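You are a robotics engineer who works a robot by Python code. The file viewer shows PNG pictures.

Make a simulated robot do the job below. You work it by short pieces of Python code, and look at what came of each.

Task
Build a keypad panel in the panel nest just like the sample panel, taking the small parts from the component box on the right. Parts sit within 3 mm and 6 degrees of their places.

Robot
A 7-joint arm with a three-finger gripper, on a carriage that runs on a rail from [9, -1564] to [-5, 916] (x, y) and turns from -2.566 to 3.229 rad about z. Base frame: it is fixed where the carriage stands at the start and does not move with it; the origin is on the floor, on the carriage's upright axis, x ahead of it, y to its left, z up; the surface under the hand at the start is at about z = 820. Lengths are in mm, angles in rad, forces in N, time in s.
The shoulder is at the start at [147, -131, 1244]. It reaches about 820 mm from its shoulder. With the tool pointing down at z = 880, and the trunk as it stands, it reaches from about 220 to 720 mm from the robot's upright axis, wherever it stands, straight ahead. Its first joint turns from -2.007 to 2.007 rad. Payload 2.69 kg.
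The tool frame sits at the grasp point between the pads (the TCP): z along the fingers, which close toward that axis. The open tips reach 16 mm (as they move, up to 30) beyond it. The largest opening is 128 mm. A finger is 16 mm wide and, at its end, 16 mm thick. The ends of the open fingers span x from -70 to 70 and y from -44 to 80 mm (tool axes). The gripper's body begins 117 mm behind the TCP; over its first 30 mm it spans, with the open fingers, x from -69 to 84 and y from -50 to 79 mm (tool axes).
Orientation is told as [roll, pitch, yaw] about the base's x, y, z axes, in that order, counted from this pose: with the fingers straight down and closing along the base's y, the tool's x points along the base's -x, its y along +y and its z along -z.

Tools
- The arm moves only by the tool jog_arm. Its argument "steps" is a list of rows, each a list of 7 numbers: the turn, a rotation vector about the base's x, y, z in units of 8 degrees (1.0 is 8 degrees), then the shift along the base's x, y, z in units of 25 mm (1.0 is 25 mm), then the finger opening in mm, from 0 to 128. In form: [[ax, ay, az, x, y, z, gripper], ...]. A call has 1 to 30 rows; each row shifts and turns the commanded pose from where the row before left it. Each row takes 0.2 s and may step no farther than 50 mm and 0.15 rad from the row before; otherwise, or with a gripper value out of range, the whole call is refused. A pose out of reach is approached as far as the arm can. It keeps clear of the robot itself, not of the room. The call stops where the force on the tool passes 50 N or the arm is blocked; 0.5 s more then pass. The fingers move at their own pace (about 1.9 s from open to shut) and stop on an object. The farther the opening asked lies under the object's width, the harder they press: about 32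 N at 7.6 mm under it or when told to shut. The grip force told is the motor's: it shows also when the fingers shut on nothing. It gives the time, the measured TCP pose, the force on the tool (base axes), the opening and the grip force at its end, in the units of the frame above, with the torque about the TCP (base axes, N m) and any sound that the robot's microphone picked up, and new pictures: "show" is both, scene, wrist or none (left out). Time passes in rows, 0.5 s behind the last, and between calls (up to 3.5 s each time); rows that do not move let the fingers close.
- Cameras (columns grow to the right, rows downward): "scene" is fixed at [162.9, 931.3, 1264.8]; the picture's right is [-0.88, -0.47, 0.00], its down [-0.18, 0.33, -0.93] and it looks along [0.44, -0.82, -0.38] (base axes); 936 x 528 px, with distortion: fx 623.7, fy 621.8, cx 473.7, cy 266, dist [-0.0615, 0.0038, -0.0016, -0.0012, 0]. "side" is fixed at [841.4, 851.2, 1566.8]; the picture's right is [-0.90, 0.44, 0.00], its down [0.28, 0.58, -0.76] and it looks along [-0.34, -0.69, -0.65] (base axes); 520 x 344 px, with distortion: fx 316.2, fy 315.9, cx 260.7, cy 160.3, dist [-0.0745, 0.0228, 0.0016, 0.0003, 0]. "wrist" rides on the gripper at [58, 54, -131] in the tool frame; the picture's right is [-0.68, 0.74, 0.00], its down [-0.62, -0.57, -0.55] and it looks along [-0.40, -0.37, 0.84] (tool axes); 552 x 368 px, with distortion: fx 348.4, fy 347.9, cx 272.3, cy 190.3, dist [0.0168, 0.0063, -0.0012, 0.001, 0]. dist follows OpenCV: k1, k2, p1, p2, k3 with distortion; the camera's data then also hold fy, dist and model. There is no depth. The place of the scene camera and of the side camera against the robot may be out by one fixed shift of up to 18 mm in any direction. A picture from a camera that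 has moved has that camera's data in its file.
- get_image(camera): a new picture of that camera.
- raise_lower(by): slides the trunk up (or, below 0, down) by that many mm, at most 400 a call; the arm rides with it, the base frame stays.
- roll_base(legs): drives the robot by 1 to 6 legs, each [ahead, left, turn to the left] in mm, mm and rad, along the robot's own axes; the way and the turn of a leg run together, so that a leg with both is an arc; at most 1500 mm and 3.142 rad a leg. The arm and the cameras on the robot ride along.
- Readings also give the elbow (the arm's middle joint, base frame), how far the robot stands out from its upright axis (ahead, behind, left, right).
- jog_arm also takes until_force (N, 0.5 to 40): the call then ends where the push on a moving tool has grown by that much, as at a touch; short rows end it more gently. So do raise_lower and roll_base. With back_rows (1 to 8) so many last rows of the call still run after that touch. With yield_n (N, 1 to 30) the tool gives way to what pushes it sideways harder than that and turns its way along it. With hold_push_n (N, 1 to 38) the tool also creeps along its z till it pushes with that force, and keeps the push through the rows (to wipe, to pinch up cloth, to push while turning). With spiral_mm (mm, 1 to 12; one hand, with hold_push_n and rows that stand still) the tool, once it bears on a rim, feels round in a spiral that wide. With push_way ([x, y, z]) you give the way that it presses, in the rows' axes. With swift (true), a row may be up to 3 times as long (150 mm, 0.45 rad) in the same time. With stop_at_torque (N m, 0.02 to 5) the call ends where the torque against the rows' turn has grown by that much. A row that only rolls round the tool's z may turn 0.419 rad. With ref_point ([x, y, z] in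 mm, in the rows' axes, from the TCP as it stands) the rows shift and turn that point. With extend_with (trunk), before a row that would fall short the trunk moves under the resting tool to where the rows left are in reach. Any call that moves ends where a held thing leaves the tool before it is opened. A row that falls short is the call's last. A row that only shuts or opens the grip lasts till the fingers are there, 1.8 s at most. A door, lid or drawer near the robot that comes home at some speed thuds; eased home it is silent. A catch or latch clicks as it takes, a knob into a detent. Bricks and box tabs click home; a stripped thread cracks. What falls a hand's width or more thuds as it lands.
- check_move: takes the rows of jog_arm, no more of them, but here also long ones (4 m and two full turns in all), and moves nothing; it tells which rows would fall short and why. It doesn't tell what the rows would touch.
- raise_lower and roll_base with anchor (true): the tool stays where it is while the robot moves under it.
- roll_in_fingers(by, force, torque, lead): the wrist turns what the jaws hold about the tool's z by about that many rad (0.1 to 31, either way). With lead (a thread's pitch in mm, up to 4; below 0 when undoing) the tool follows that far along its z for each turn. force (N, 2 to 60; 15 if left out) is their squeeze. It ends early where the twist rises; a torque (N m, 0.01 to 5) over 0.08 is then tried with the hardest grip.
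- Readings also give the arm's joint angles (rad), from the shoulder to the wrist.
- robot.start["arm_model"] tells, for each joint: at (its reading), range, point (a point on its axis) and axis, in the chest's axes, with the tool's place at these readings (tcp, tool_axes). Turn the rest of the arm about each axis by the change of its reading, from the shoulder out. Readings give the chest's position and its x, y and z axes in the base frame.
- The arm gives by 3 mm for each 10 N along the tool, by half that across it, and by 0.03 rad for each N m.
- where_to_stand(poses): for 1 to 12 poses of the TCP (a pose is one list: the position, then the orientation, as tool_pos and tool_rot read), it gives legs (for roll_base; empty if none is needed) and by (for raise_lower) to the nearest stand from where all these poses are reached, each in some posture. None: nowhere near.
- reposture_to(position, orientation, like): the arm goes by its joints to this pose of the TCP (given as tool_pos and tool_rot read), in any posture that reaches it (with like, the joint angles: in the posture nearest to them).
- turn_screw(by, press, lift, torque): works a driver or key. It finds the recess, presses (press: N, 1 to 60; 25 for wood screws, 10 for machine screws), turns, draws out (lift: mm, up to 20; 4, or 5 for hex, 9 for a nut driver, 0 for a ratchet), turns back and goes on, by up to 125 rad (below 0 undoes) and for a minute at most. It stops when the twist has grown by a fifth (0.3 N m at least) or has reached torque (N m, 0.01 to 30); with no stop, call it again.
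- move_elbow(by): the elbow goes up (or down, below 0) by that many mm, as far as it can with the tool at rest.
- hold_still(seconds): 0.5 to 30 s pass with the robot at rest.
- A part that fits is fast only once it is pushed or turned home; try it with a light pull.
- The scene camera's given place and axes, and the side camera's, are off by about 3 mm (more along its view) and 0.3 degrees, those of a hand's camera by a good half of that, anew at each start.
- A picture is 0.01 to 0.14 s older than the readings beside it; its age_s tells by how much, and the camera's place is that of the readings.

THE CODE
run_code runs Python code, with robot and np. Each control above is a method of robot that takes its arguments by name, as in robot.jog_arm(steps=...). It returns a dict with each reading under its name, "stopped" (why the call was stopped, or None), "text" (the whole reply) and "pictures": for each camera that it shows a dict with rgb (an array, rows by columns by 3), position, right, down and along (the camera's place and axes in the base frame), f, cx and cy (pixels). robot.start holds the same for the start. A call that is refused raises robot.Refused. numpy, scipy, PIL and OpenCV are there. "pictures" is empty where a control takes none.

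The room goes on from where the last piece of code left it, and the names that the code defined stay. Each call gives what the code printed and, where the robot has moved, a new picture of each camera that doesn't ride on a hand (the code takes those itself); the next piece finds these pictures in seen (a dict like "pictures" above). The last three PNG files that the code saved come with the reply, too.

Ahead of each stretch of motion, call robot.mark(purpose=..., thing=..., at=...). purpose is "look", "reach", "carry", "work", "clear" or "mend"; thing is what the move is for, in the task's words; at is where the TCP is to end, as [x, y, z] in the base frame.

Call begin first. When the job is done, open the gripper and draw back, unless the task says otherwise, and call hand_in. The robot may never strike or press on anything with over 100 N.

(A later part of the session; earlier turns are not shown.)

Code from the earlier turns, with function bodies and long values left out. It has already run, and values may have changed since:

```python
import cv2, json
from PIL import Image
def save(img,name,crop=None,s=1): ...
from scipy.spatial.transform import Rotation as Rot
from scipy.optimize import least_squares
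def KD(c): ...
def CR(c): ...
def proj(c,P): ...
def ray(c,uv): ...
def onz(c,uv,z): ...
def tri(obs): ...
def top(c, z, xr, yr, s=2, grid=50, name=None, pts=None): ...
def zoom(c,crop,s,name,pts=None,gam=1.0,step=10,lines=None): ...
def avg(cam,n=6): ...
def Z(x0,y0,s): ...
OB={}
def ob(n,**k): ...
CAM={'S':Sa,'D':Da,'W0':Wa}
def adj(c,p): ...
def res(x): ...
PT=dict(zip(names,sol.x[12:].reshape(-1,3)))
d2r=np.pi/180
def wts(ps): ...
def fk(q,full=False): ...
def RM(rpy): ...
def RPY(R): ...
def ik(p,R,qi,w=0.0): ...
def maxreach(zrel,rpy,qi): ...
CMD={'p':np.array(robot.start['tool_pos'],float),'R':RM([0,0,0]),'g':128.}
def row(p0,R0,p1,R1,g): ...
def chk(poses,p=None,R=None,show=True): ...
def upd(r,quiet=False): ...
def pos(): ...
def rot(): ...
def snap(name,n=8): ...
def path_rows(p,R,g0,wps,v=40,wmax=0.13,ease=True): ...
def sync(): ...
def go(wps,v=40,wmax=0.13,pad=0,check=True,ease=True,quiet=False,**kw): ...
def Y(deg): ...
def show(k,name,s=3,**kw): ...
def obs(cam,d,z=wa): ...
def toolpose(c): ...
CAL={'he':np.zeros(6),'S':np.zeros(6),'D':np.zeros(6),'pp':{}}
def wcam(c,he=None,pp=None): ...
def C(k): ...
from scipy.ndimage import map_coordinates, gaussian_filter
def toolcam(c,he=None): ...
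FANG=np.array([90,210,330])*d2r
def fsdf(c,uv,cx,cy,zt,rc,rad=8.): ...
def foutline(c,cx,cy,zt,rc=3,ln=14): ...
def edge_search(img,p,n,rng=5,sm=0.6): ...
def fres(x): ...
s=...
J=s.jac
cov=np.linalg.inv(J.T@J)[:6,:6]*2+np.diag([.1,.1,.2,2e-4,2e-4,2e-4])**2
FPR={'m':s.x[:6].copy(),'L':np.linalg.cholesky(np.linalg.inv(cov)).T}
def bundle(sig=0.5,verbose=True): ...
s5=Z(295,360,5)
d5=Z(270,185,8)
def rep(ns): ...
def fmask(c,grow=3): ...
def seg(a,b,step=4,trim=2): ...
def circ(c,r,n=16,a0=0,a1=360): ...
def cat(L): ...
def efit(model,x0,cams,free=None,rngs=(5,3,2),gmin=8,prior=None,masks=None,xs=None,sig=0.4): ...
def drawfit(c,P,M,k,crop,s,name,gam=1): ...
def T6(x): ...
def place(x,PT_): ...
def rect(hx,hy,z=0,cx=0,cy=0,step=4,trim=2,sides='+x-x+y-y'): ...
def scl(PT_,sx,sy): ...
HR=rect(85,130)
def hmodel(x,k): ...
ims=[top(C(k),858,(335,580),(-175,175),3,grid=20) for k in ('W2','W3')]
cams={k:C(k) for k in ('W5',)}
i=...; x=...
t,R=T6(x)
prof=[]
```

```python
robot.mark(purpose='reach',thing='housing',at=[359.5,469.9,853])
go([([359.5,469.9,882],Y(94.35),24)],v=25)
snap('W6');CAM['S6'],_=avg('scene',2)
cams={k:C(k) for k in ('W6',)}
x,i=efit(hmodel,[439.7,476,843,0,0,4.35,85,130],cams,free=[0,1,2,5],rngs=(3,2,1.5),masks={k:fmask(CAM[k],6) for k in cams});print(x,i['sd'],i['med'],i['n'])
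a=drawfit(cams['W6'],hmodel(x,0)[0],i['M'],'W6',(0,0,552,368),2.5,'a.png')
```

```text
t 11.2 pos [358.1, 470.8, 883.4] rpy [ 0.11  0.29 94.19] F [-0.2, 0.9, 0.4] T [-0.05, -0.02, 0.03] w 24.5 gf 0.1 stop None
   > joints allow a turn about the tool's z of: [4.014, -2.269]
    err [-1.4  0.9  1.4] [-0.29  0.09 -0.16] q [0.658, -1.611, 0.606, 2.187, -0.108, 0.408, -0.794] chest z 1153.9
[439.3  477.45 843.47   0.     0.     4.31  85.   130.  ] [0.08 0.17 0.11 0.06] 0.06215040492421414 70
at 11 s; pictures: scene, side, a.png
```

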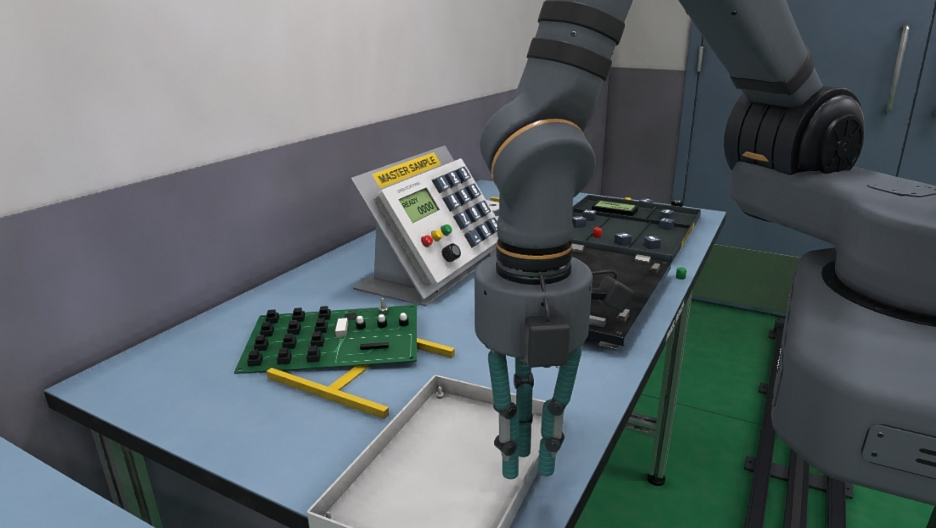

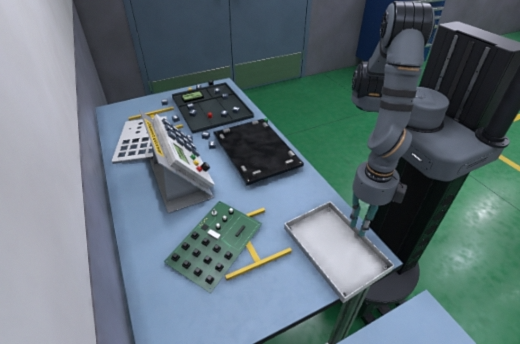

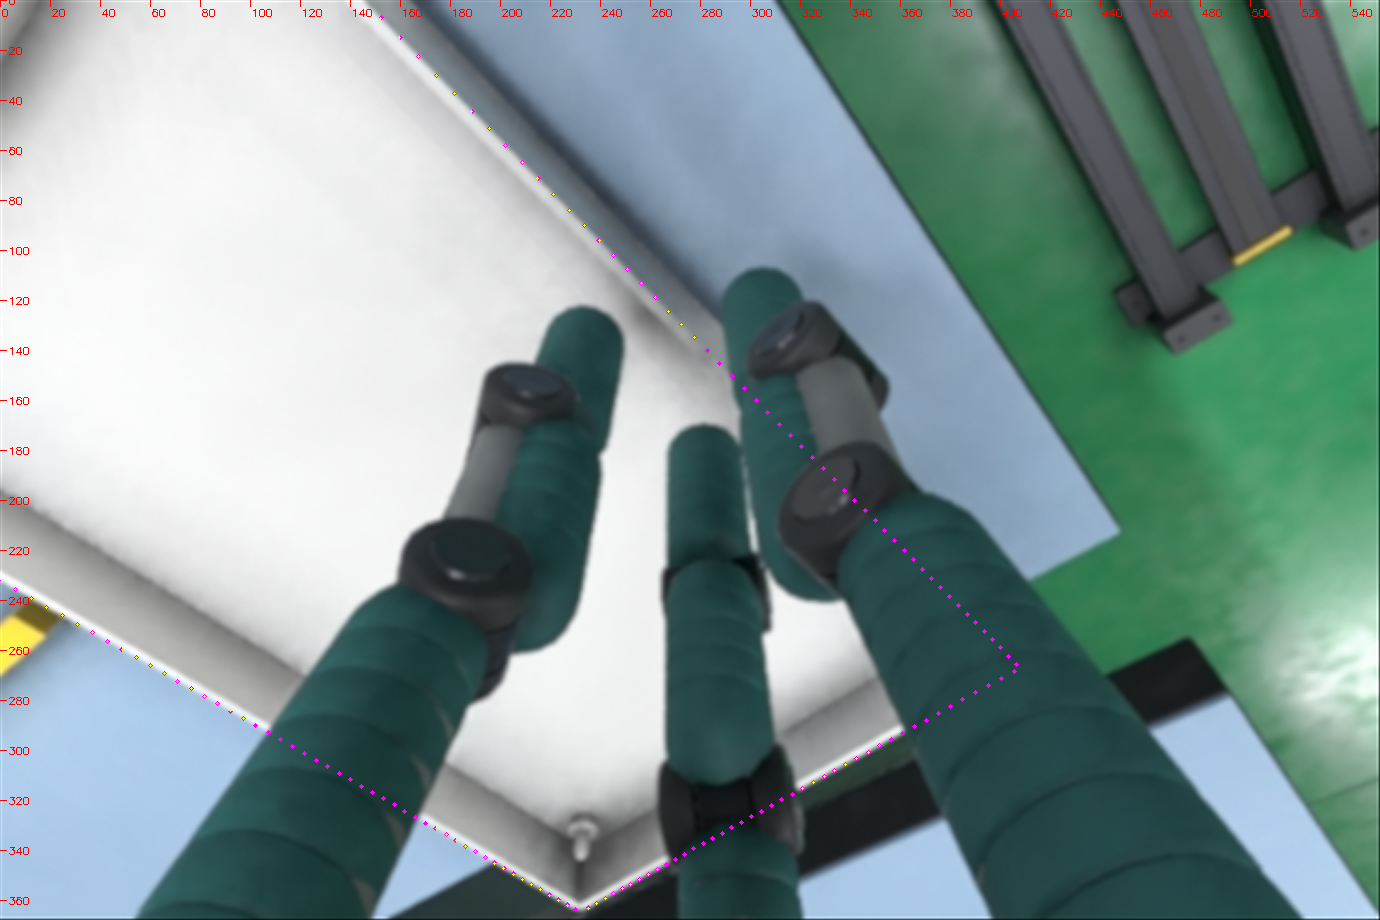

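```python
go([([360.0,470.2,852],Y(94.35),24)],v=12,until_force=8)
go([(CMD['p'],None,0)],pad=1,check=False)
snap('W7');show('W7','a.png',2)
```

```text
t 12.8 pos [358.2, 470.1, 854.2] rpy [ 0.11  0.06 94.25] F [-0.3, 0.1, 0.5] T [0.0, -0.02, -0.02] w 24.5 gf 0.1 stop None
   > joints allow a turn about the tool's z of: [4.014, -2.269]
    err [-1.8 -0.1  2.2] [-0.07  0.11 -0.1 ] q [0.67, -1.62, 0.705, 2.175, -0.079, 0.305, -0.773] chest z 1153.9
t 14.0 pos [358.2, 470.2, 854.1] rpy [ 0.11  0.06 94.25] F [-0.3, -1.2, 0.8] T [0.09, 0.08, 0.0] w 8.6 gf 31.8 stop None
   > mean force: [0.06, 0.06, 0.0]
   > joints allow a turn about the tool's z of: [4.014, -2.269]
    err [-1.8  0.   2.1] [-0.07  0.11 -0.1 ] q [0.67, -1.62, 0.707, 2.173, -0.073, 0.305, -0.78] chest z 1153.9
at 14 s; pictures: scene, side, a.png
```

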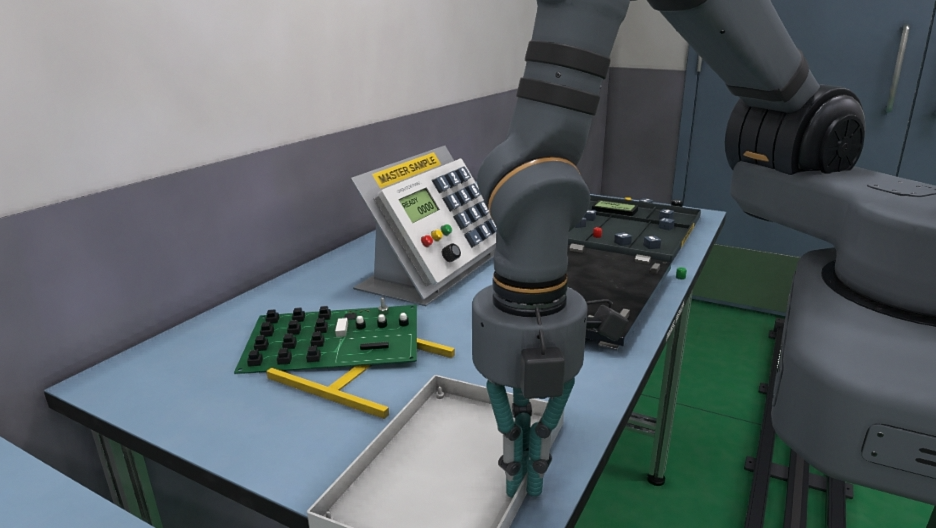

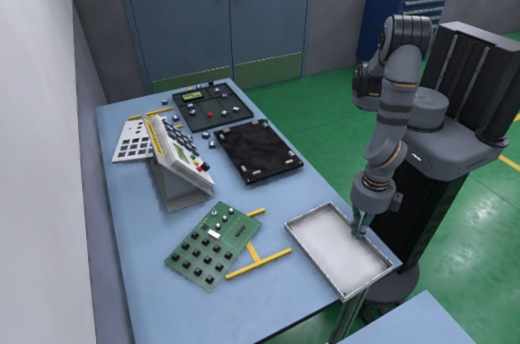

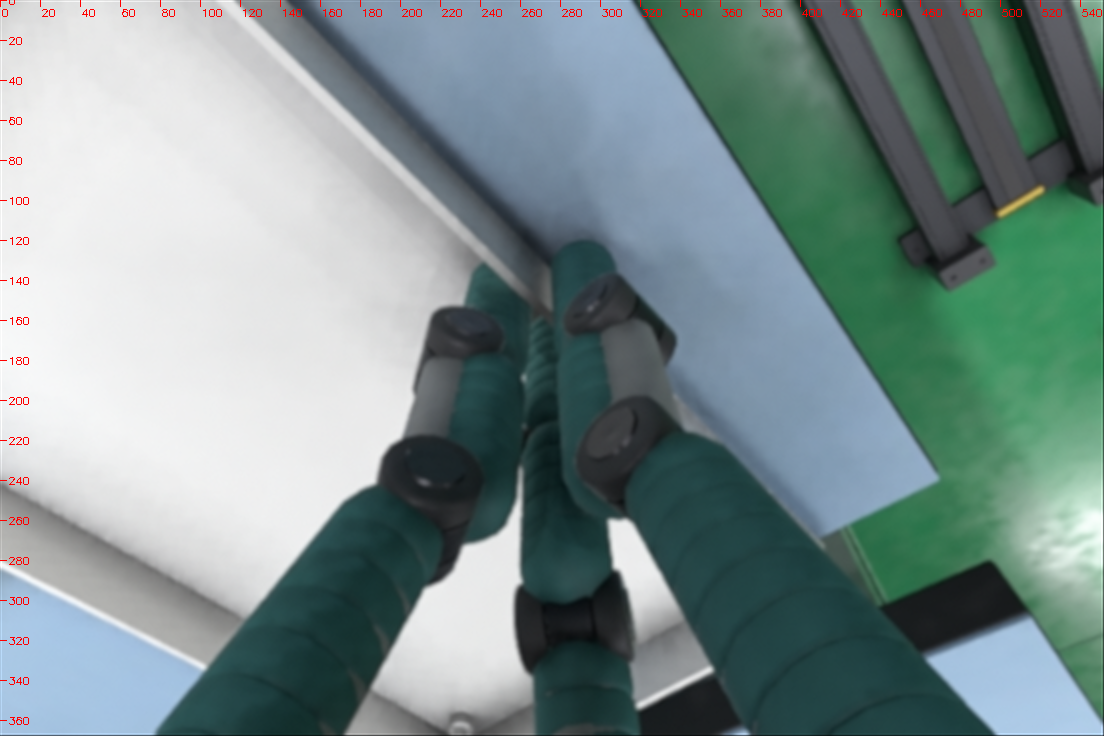

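```python
robot.mark(purpose='carry',thing='housing',at=[377,-2.5,884])
go([([360,468,870],None,0),([363,445,925],None,0)],v=14,pad=2)
snap('W8');CAM['S8'],_=avg('scene',2);CAM['D8'],_=avg('side',2);show('W8','a.png',2)
```

```text
t 16.1 pos [362.5, 444.6, 925.5] rpy [ 0.4   0.06 94.19] F [0.0, 0.8, -1.8] T [-0.05, 0.11, -0.01] w 8.6 gf 32.4 stop None
   > mean force: [0.13, -0.01, -1.33]
   > joints allow a turn about the tool's z of: [4.014, -2.094]
    err [-0.5 -0.4  0.5] [-0.09  0.4  -0.16] q [0.67, -1.557, 0.438, 2.238, -0.134, 0.548, -0.906] chest z 1153.9
at 16 s; pictures: scene, side, a.png
```

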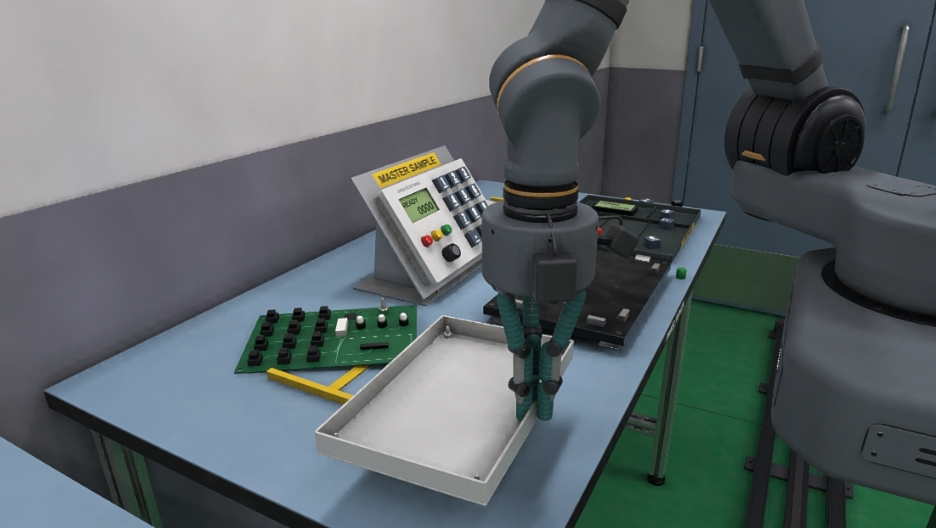

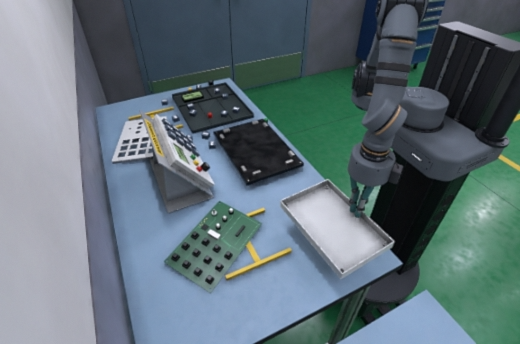

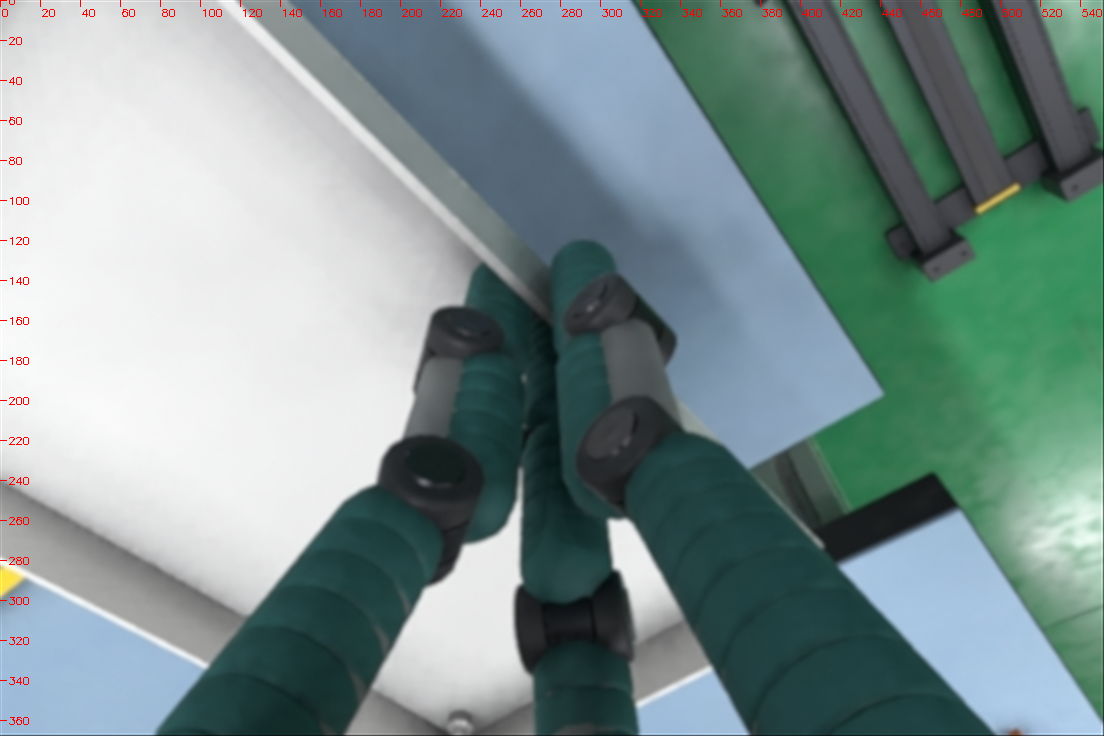

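```python
def inhand(x,c):
    t,R=T6(x);return c['R'].T@(t-c['P']),c['R'].T@R
def topose(ih,t,R):
    Rt=R@ih[1].T;return np.array(t)-Rt@ih[0],Rt
def objpose(ih,p,Rt): return np.r_[p+Rt@ih[0],Rot.from_matrix(Rt@ih[1]).as_euler('xyz')/d2r]
c=C('W7');x,i=efit(hmodel,[438.5,476.6,843.3,0,0,4.3,85,130],{'W7':c},free=[0,1,2,5],rngs=(4,2,1.5),masks={'W7':fmask(c,6)});print(x,i['sd'],i['med'],i['n'],c['P'])
ih=inhand(x,c);print(ih[0])
c=C('W8');x0=np.r_[objpose(ih,c['P'],c['R']),85,130];print(x0)
x,i=efit(hmodel,x0,{'W8':c},free=[0,1,2,5],rngs=(2,1.5),masks={'W8':fmask(c,6)});print(x,i['sd'],i['med'],i['n'])
ih=inhand(x,c);print(ih[0])
NEST=np.array([457.8,-2.1,848.6]);NYAW=0.32;RN=Rot.from_euler('z',NYAW,degrees=True).as_matrix()
p,R=topose(ih,NEST+[0,0,24],RN);print(p,RPY(R)/d2r)
go([(p+[0,40,38],R,0),(p+[0,0,20],R,0)],v=36,pad=1)
snap('W9');CAM['S9'],_=avg('scene',2);CAM['D9'],_=avg('side',2);show('W9','a.png',2)
zoom(CAM['S9'],(470,180,740,360),5,'b.png',gam=0.8);
```

```text
[438.66 486.59 843.78   0.     0.     4.32  85.   130.  ] [ 2415.08 32023.11     0.33     0.95] 0.0468142640885242 30 [358.91 470.79 853.77]
[ -9.94 -80.71   9.83]
[441.52 461.46 915.96  -0.03   0.26   4.31  85.   130.  ]
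[441.9  462.21 914.99  -0.03   0.26   4.14  85.   130.  ] [ 6778.68 93742.84    45.17     2.17] 0.03177868668049999 31
[-10.66 -81.15  10.8 ]
[376.74 -13.26 883.56] [ 0.1   0.07 90.36]
t 19.8 pos [375.3, -14.7, 905.3] rpy [ 0.    0.34 90.36] F [-0.1, 0.6, -1.5] T [0.05, 0.17, 0.01] w 8.6 gf 31.1 stop None
   > joints allow a turn about the tool's z of: [5.411, -0.698]
    err [-1.44 -1.44  1.74] [-0.27 -0.1  -0.01] q [1.407, -0.866, 0.614, 2.0, -0.166, 0.609, -2.269] chest z 1153.8
at 20 s; pictures: scene, side, a.png, b.png
```

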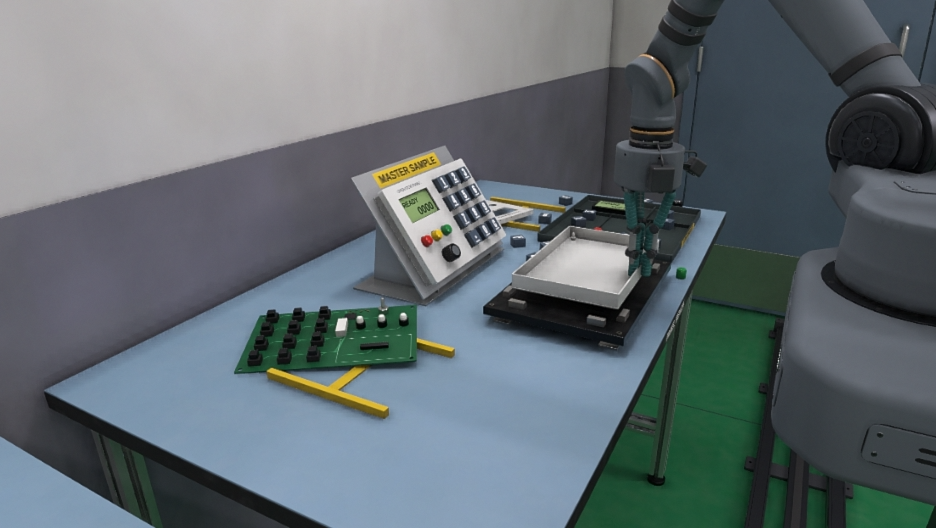

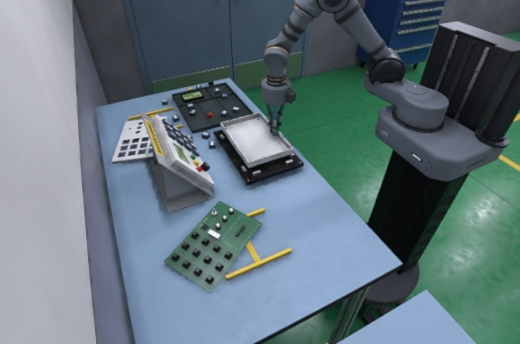

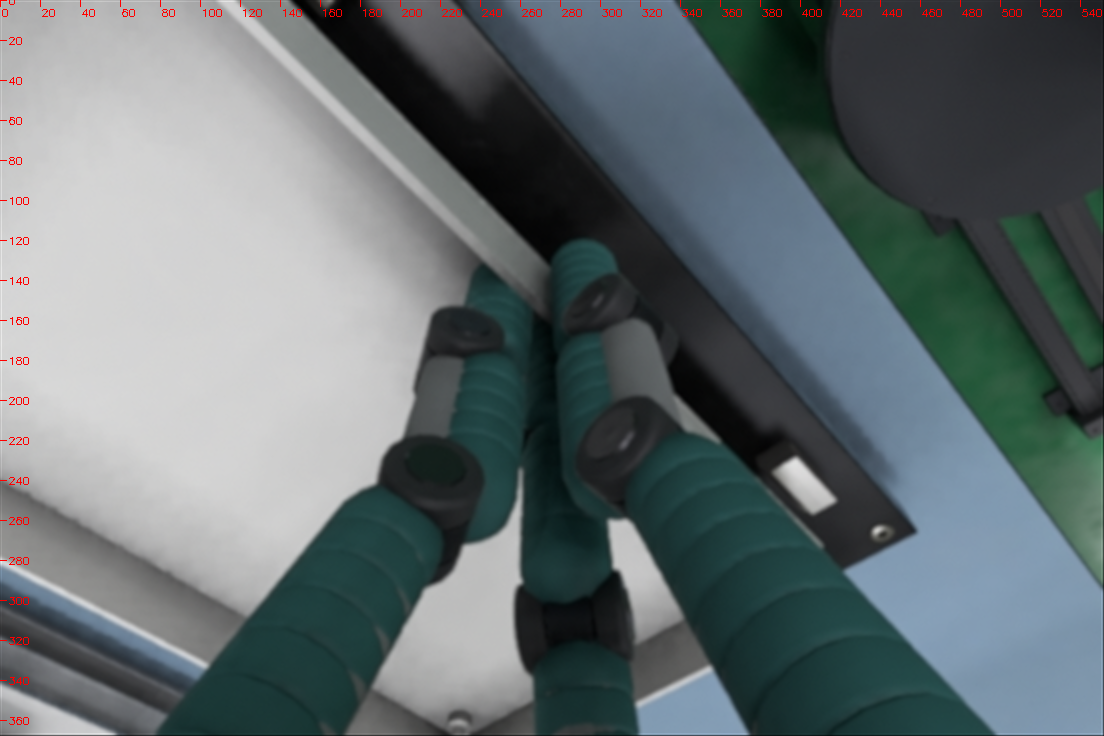

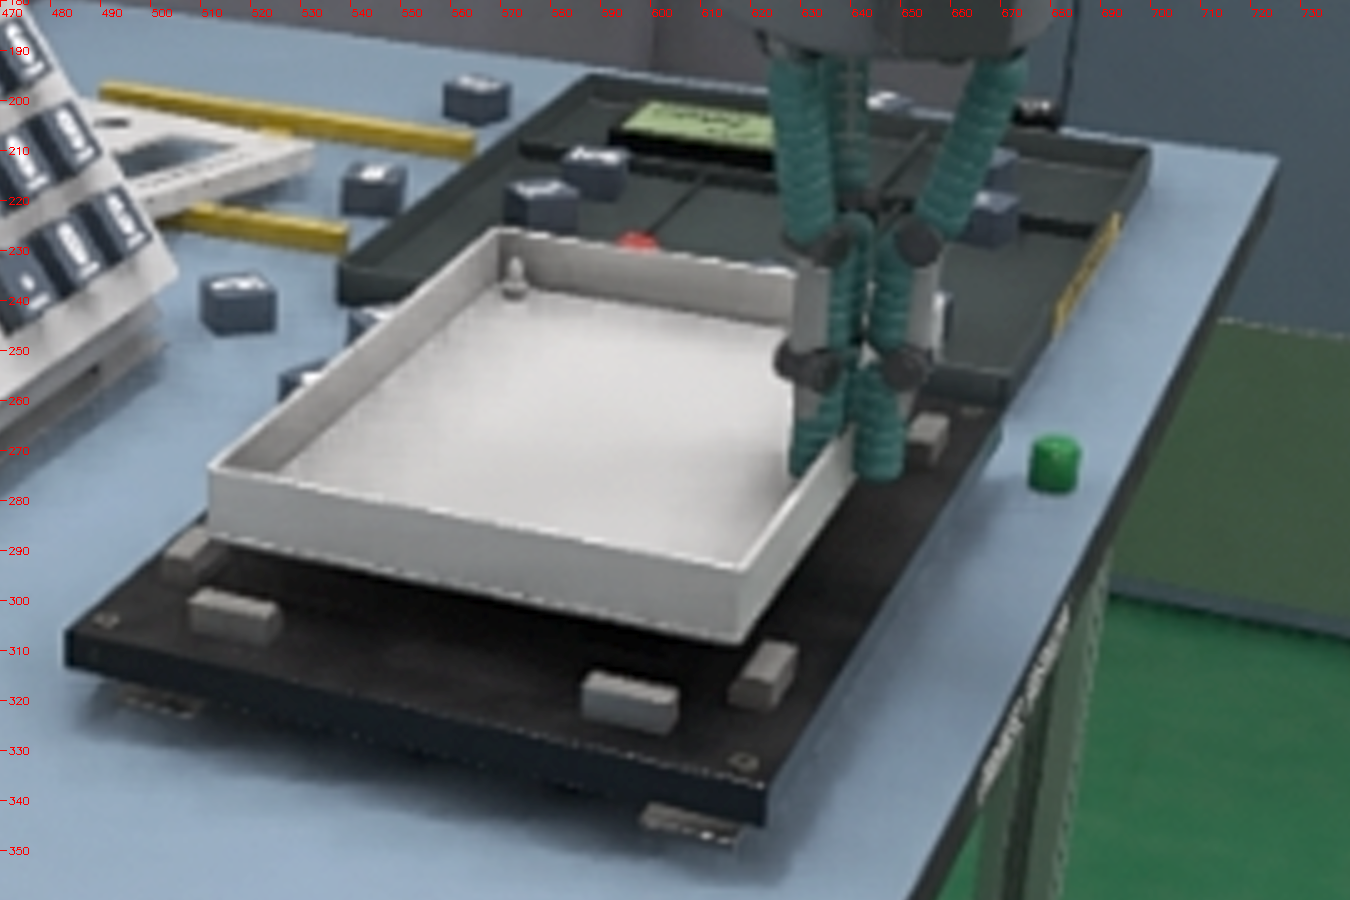

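```python
def ztip(w):
    L=62.;r=w/2+8
    return 30-(L-np.sqrt(L*L-(r-32.7)**2))
print([ (w,round(ztip(w),1)) for w in (0,9,24.5,30,40,50,128)])
def gmask(c,grow=3,w=None):
    w=c['w'] if w is None else w;tc=toolcam(c);m=np.zeros(c['rgb'].shape[:2],np.uint8);r0=w/2+8;zt=ztip(w)
    th=np.linspace(0,2*np.pi,24);sph=np.array([[np.cos(a)*np.cos(b),np.sin(a)*np.cos(b),np.sin(b)] for a in th for b in np.linspace(-1.5,1.5,7)]);cir=np.c_[np.cos(th),np.sin(th),0*th]
    for a in FANG:
        e=np.array([np.cos(a),np.sin(a),0]);z=np.array([0,0,1.])
        parts=[np.vstack([e*r0+z*(zt-1)+8*cir,e*r0+z*(zt-38)+8*cir]),np.vstack([e*r0+z*(zt-42)+9*sph,e*r0+z*(zt-70)+9*sph]),
               np.vstack([e*(r0+7)+z*(zt-37)+11*sph]),np.vstack([e*(r0+7)+z*(zt-77)+11*sph]),np.vstack([e*(r0+7)+z*(zt-37)+6*sph,e*(r0+7)+z*(zt-77)+6*sph])]
        k=e*(r0+7)+z*(zt-77);b=e*40+z*(-110)
        for f in np.arange(0,0.9,0.1): parts.append(np.vstack([k+(b-k)*f+9.5*sph,k+(b-k)*(f+.1)+9.5*sph]))
        for P in parts:
            Q=(P-tc['position'])@CR(tc).T;Q=Q[Q[:,2]>3]
            if len(Q)<3: continue
            uv=np.clip(Q[:,:2]/Q[:,2:]*tc['f']+[tc['cx'],tc['cy']],-3000,3000)
            cv2.fillConvexPoly(m,cv2.convexHull(uv.round().astype(np.int32)),1)
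    return cv2.dilate(m,np.ones((2*grow+1,2*grow+1),np.uint8))>0
def tint(c,m):
    im=c['rgb'].copy();im[m]=(im[m]*0.6+np.array([100,0,0])).astype(np.uint8);return im
save(np.hstack([tint(CAM[k],gmask(CAM[k])) for k in ('W4','W6','W9')]),'b.png')
c=C('W9');ih0=(np.array([0.3,-80.7,9.8]),ih[1]);x0=np.r_[objpose(ih0,c['P'],c['R']),85,130];print(x0,c['P'])
x,i=efit(hmodel,x0,{'W9':c},free=[0,1,2,5],rngs=(3,2,1.5),masks={'W9':gmask(c,2)});print(x,i['sd'],i['med'],i['n'])
drawfit(c,hmodel(x,0)[0],i['M'],'W9',(0,0,552,368),2.5,'a.png');ih=inhand(x,c);print(ih[0])
print(onz(c,(882/2,533/2),848.7),PT['s-+'])
drawfit(C('S9'),hmodel(x,0)[0],None,'S9',(470,180,740,360),5,'c.png');
```

```text
[(0, np.float64(24.9)), (9, np.float64(26.6)), (24.5, np.float64(28.7)), (30, np.float64(29.2)), (40, np.float64(29.8)), (50, np.float64(30.0)), (128, np.float64(16.0))]
[454.6  -13.94 894.98  -0.27  -0.03   0.25  85.   130.  ] [373.91 -14.   904.89]
[454.99 -16.43 894.02  -0.27  -0.03   0.25  85.   130.  ] [0.17 0.23 0.12 0.14] 0.03813362384426486 33
[  2.78 -81.08  10.78]
[356.46 149.75 848.7 ] [356.65 147.74 848.92]
at 20 s; pictures: b.png, a.png, c.png
```

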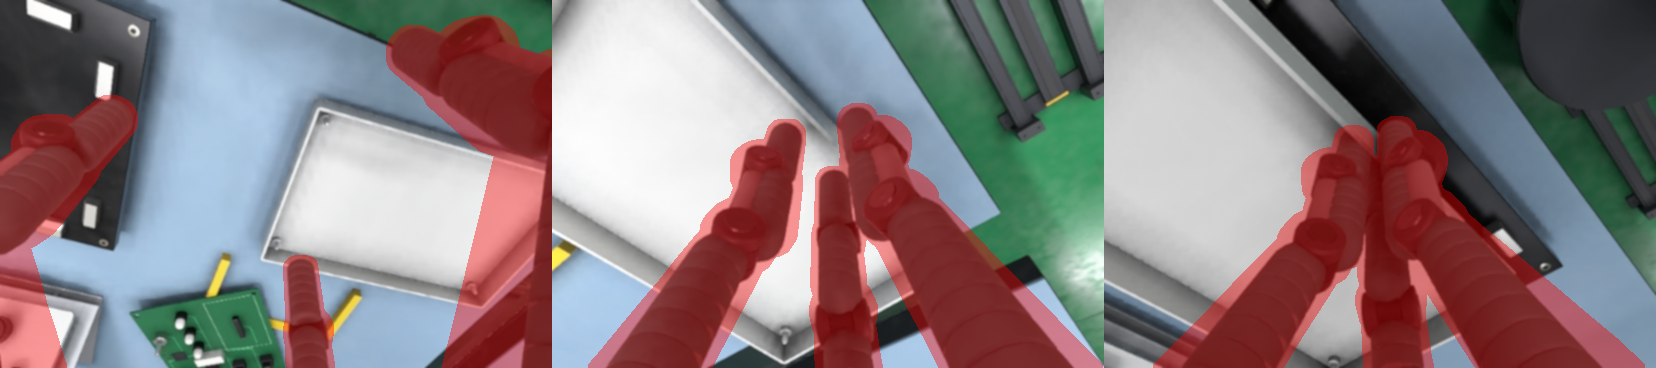

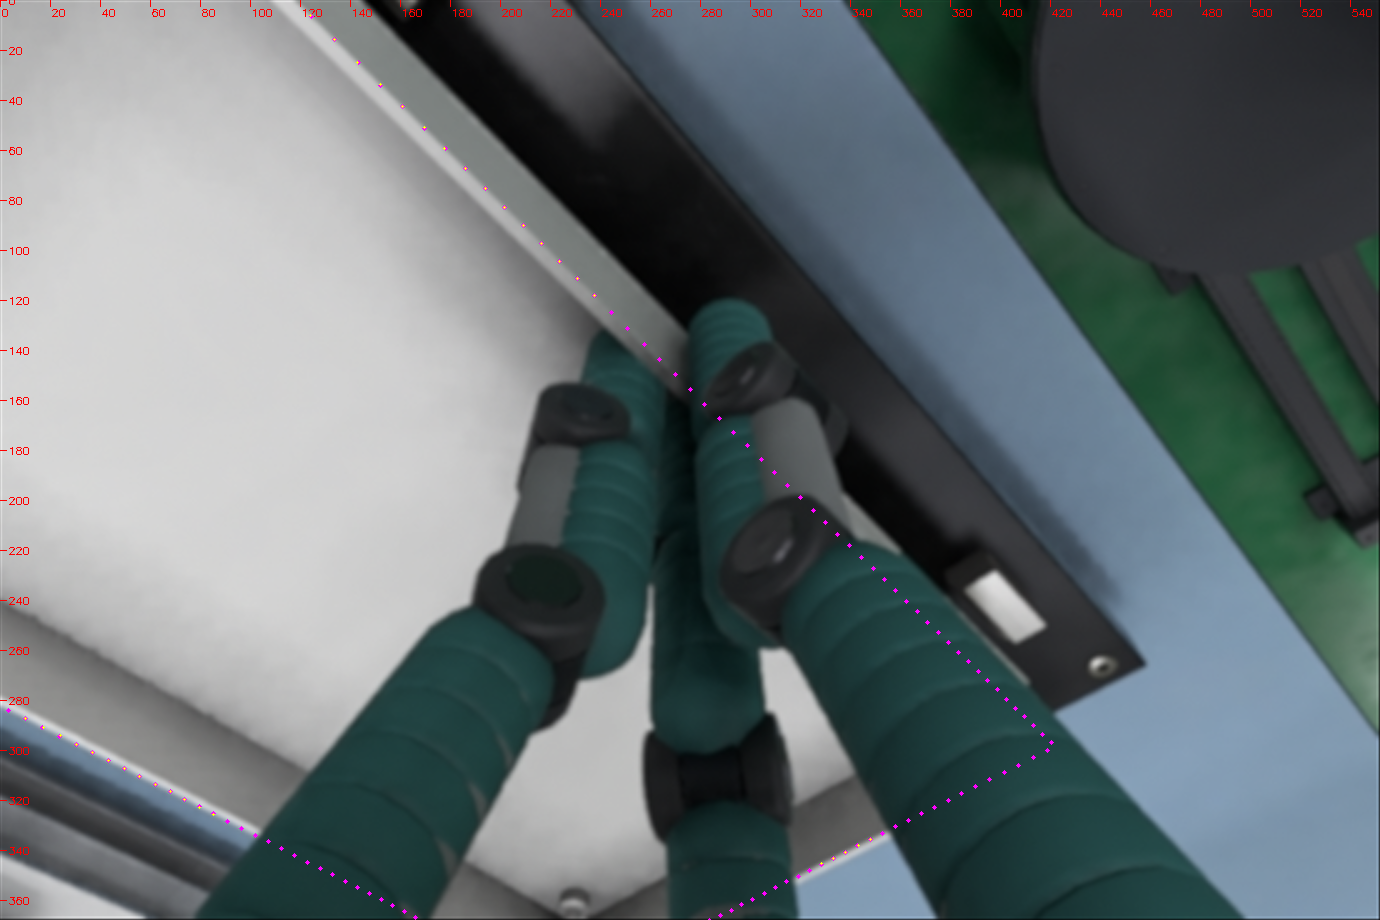

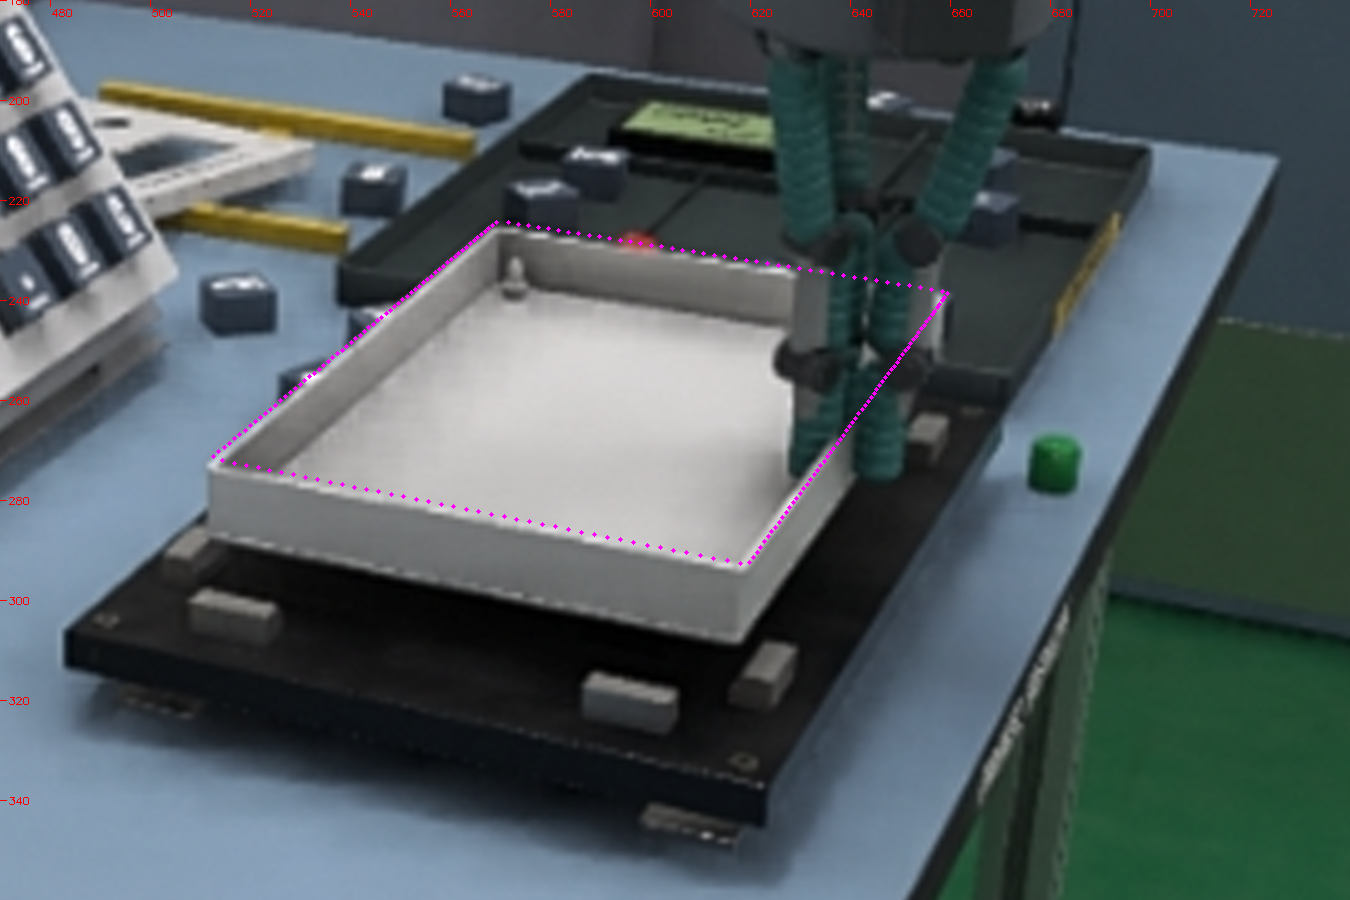

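```python
p=CMD['p']+[2.8,12.2,0];R=Rot.from_rotvec([0.2*d2r,0,0.05*d2r]).as_matrix()@CMD['R']
go([(p+[0,0,-6],R,0)],v=10,quiet=True)
go([(p+[0,0,-25],R,0)],v=3,until_force=4,ease=False)
snap('W10');CAM['S10'],_=avg('scene',2);CAM['D10'],_=avg('side',2);show('W10','a.png',2)
zoom(CAM['S10'],(470,180,740,360),5,'b.png',gam=0.8);
```

```text
t 22.4 pos [378.5, -1.8, 883.8] rpy [-0.34  0.17 90.24] F [-3.6, 1.1, 0.8] T [-0.06, -0.08, 0.0] w 8.6 gf 31.6 stop stopped in row 7: the force on the tool changed by as much as was asked; the commanded pose now lies on the row's line, as far along as the tool got
   > joints allow a turn about the tool's z of: [5.411, -0.698]
   > stopped in row 7: the force on the tool changed by as much as was asked; the commanded pose now lies on the row's line, as far along as the tool got
at 22 s; pictures: scene, side, a.png, b.png
```

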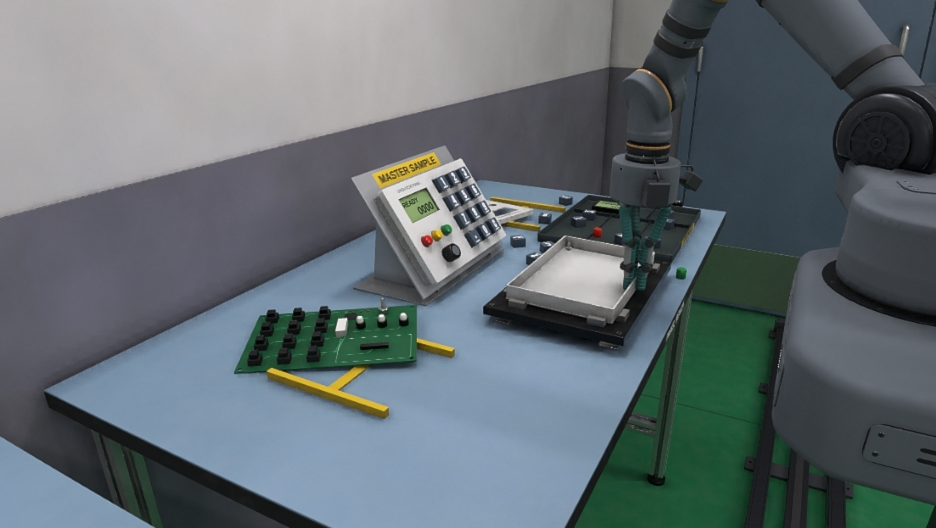

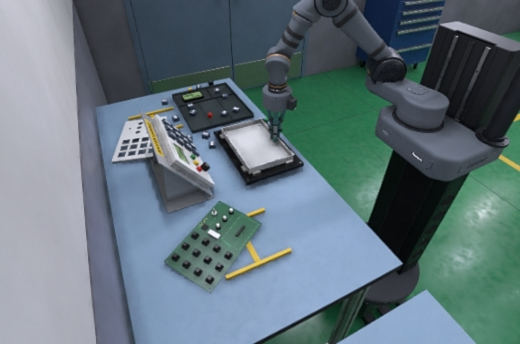

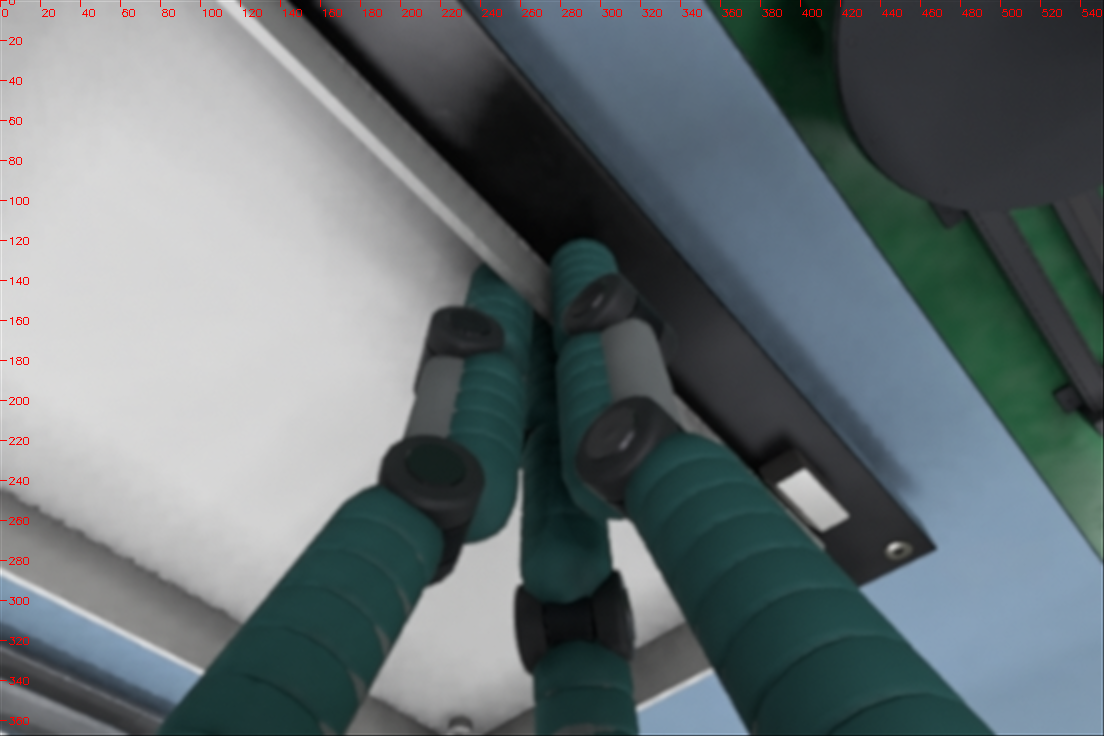

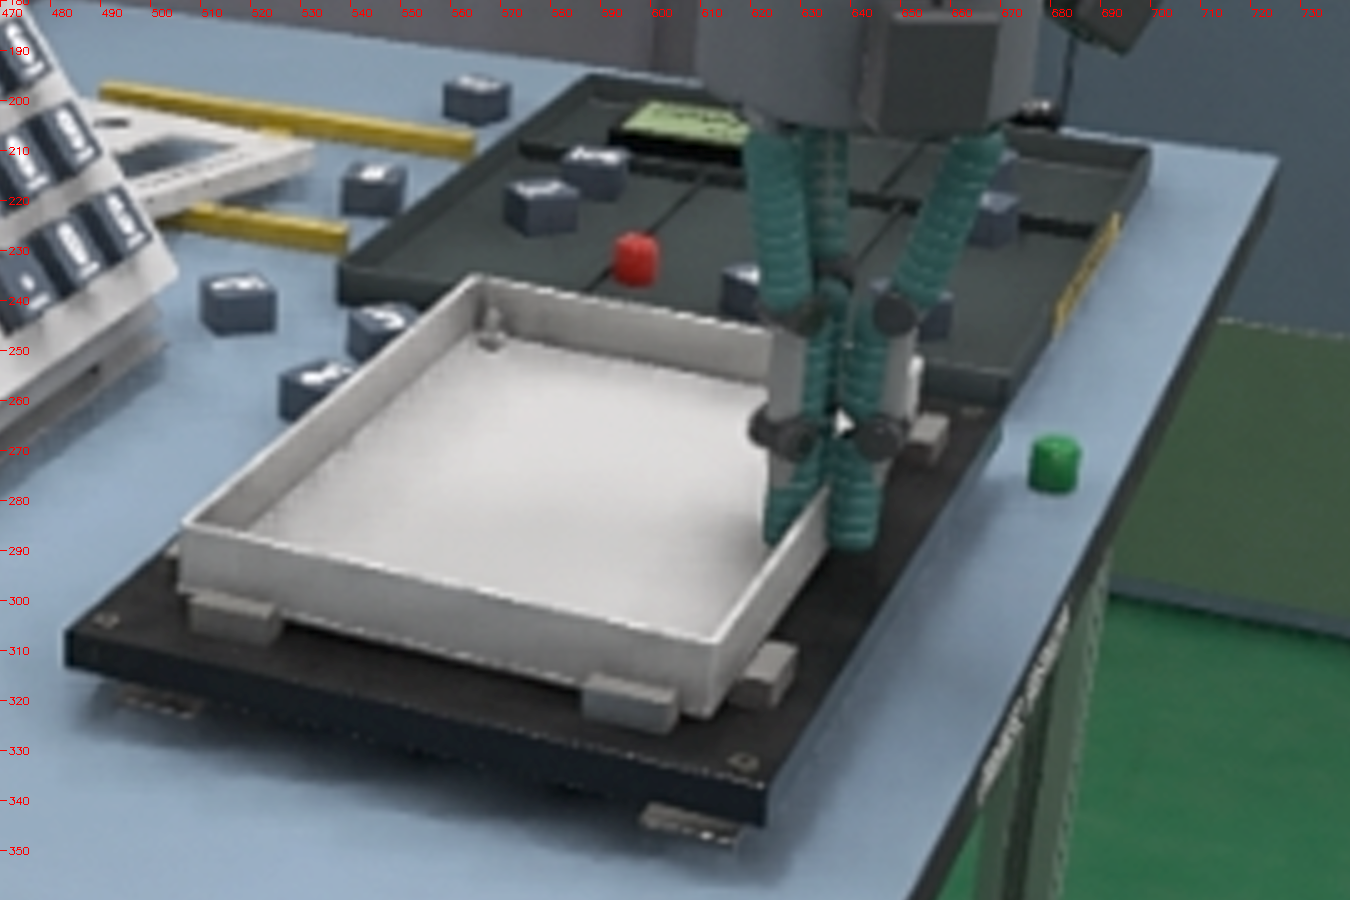

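```python
go([(CMD['p']+[-2.0,0,-1.2],None,0)],v=2,pad=3,ease=False)
snap('W10b');CAM['S10'],_=avg('scene',2)
c=C('W10b');ih0=(np.array([0.2,-81,10.8]),ih[1]);x0=np.r_[objpose(ih0,c['P'],c['R']),85,130];print(x0,c['P'])
def pr(x0,sd): 
    x0=np.array(x0,float);sd=np.array(sd,float)
    return lambda z:(z[:len(sd)]-x0[:len(sd)])/sd
x,i=efit(hmodel,x0,{'W10b':c},free=[0,1,2,4,5],rngs=(2,1.5),masks={'W10b':gmask(c,2)},prior=pr(x0,[1,1,.3,1,1,1]));print(x,i['sd'],i['med'],i['n'])
zoom(CAM['S10'],(470,180,740,360),5,'b.png',gam=0.8);
```

```text
t 23.4 pos [377.6, -0.9, 882.4] rpy [ 0.17  0.17 90.3 ] F [-0.5, 0.2, 0.8] T [0.15, 0.03, 0.05] w 8.6 gf 31.6 stop None
   > mean force: [-0.04, -0.25, -0.6]
   > joints allow a turn about the tool's z of: [5.411, -0.698]
    err [ 1.1  0.9 -0.2] [-0.    0.52  0.06] q [1.436, -0.937, 0.675, 2.004, -0.145, 0.539, -2.21] chest z 1154.0
[457.86  -1.5  871.87  -0.11   0.11   0.27  85.   130.  ] [376.9   -1.71 882.96]
[457.62  -1.5  871.84  -0.11   0.55   0.4   85.   130.  ] [0.2  1.   0.3  0.14 0.13] 0.04295691863027942 34
at 23 s; pictures: scene, side, b.png
```

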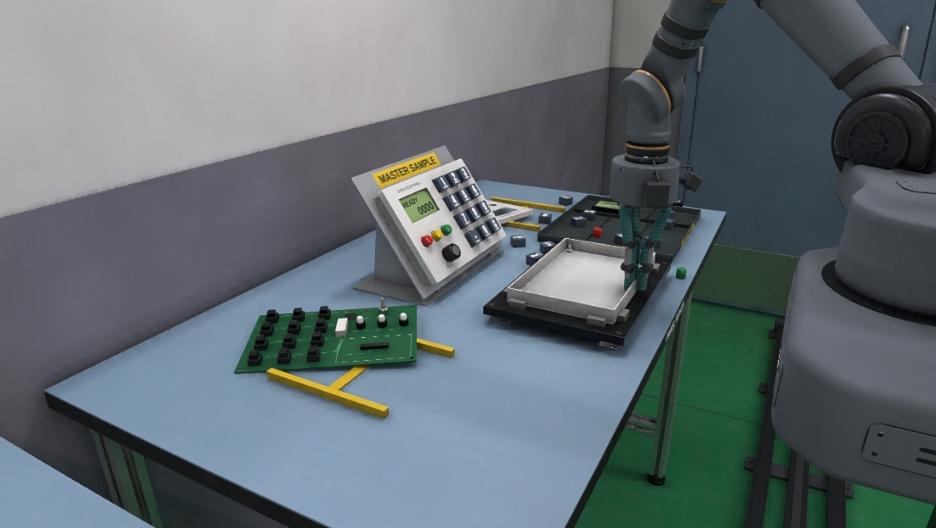

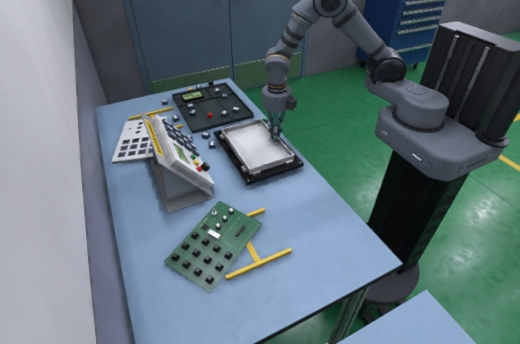

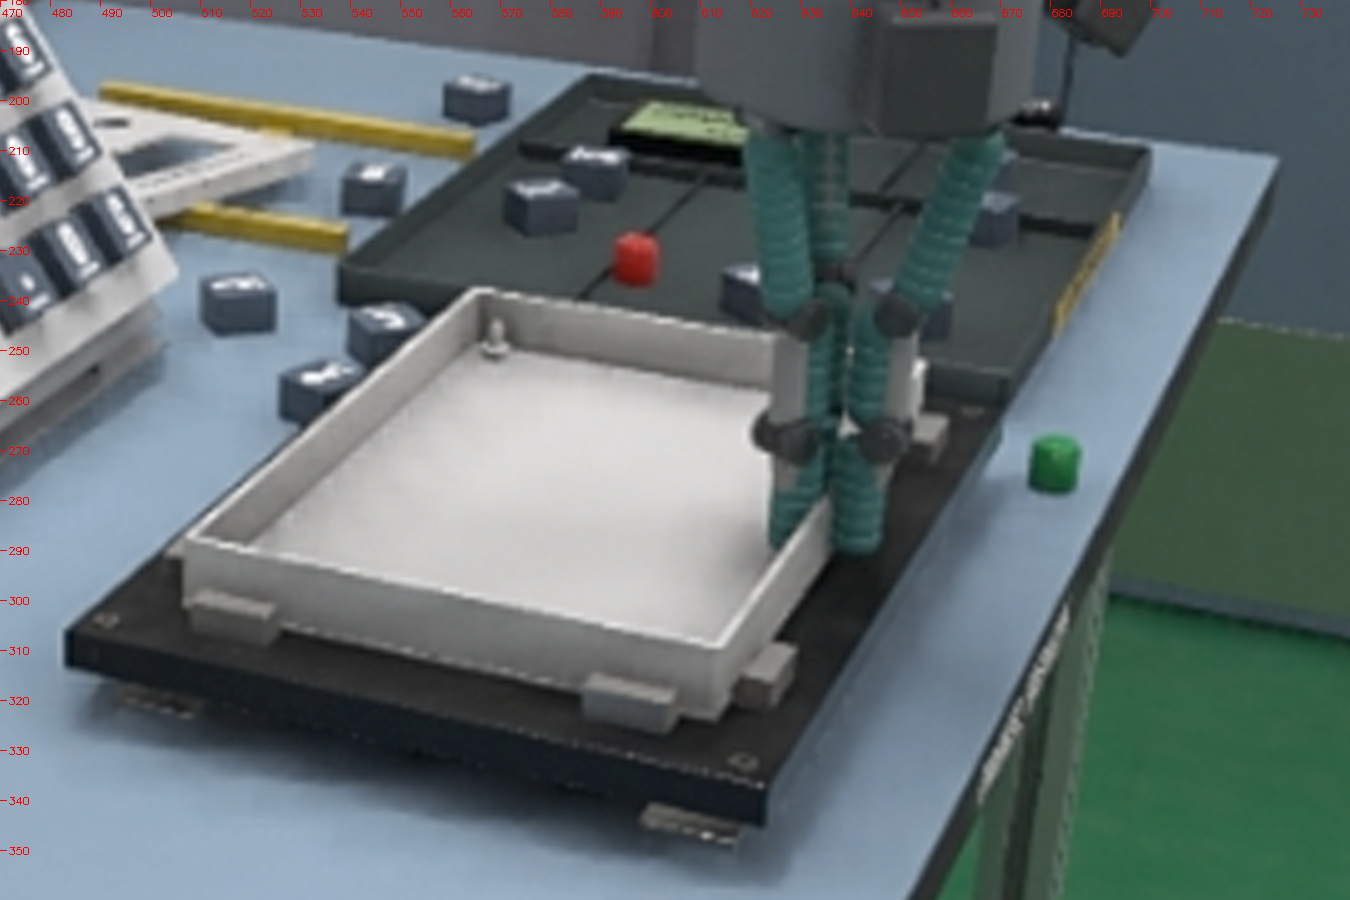

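```python
robot.mark(purpose='clear',thing='housing',at=[378,-1.5,915])
go([(CMD['p'],None,22)],check=False,quiet=True)
go([([378,-1.5,912],Y(90.3),22)],v=20,quiet=True)
robot.mark(purpose='reach',thing='circuit board',at=[735,300,865])
go([([440,5,985],Y(96),100)],v=35,pad=1)
snap('W11');CAM['S11'],_=avg('scene',2);CAM['D11'],_=avg('side',2);show('W11','a.png',3)
zoom(CAM['S11'],(470,180,740,360),5,'b.png',gam=0.8);
```

```text
t 26.4 pos [441.9, 5.8, 986.4] rpy [ 0.69 -0.11 96.14] F [0.1, -0.7, -0.1] T [-0.04, 0.02, -0.01] w 100.0 gf 0.1 stop None
   > joints allow a turn about the tool's z of: [5.585, -0.524]
    err [1.9 0.8 1.4] [0.04 0.7  0.14] q [1.251, -0.799, 0.518, 1.728, -0.29, 1.061, -2.416] chest z 1154.0
at 26 s; pictures: scene, side, a.png, b.png
```

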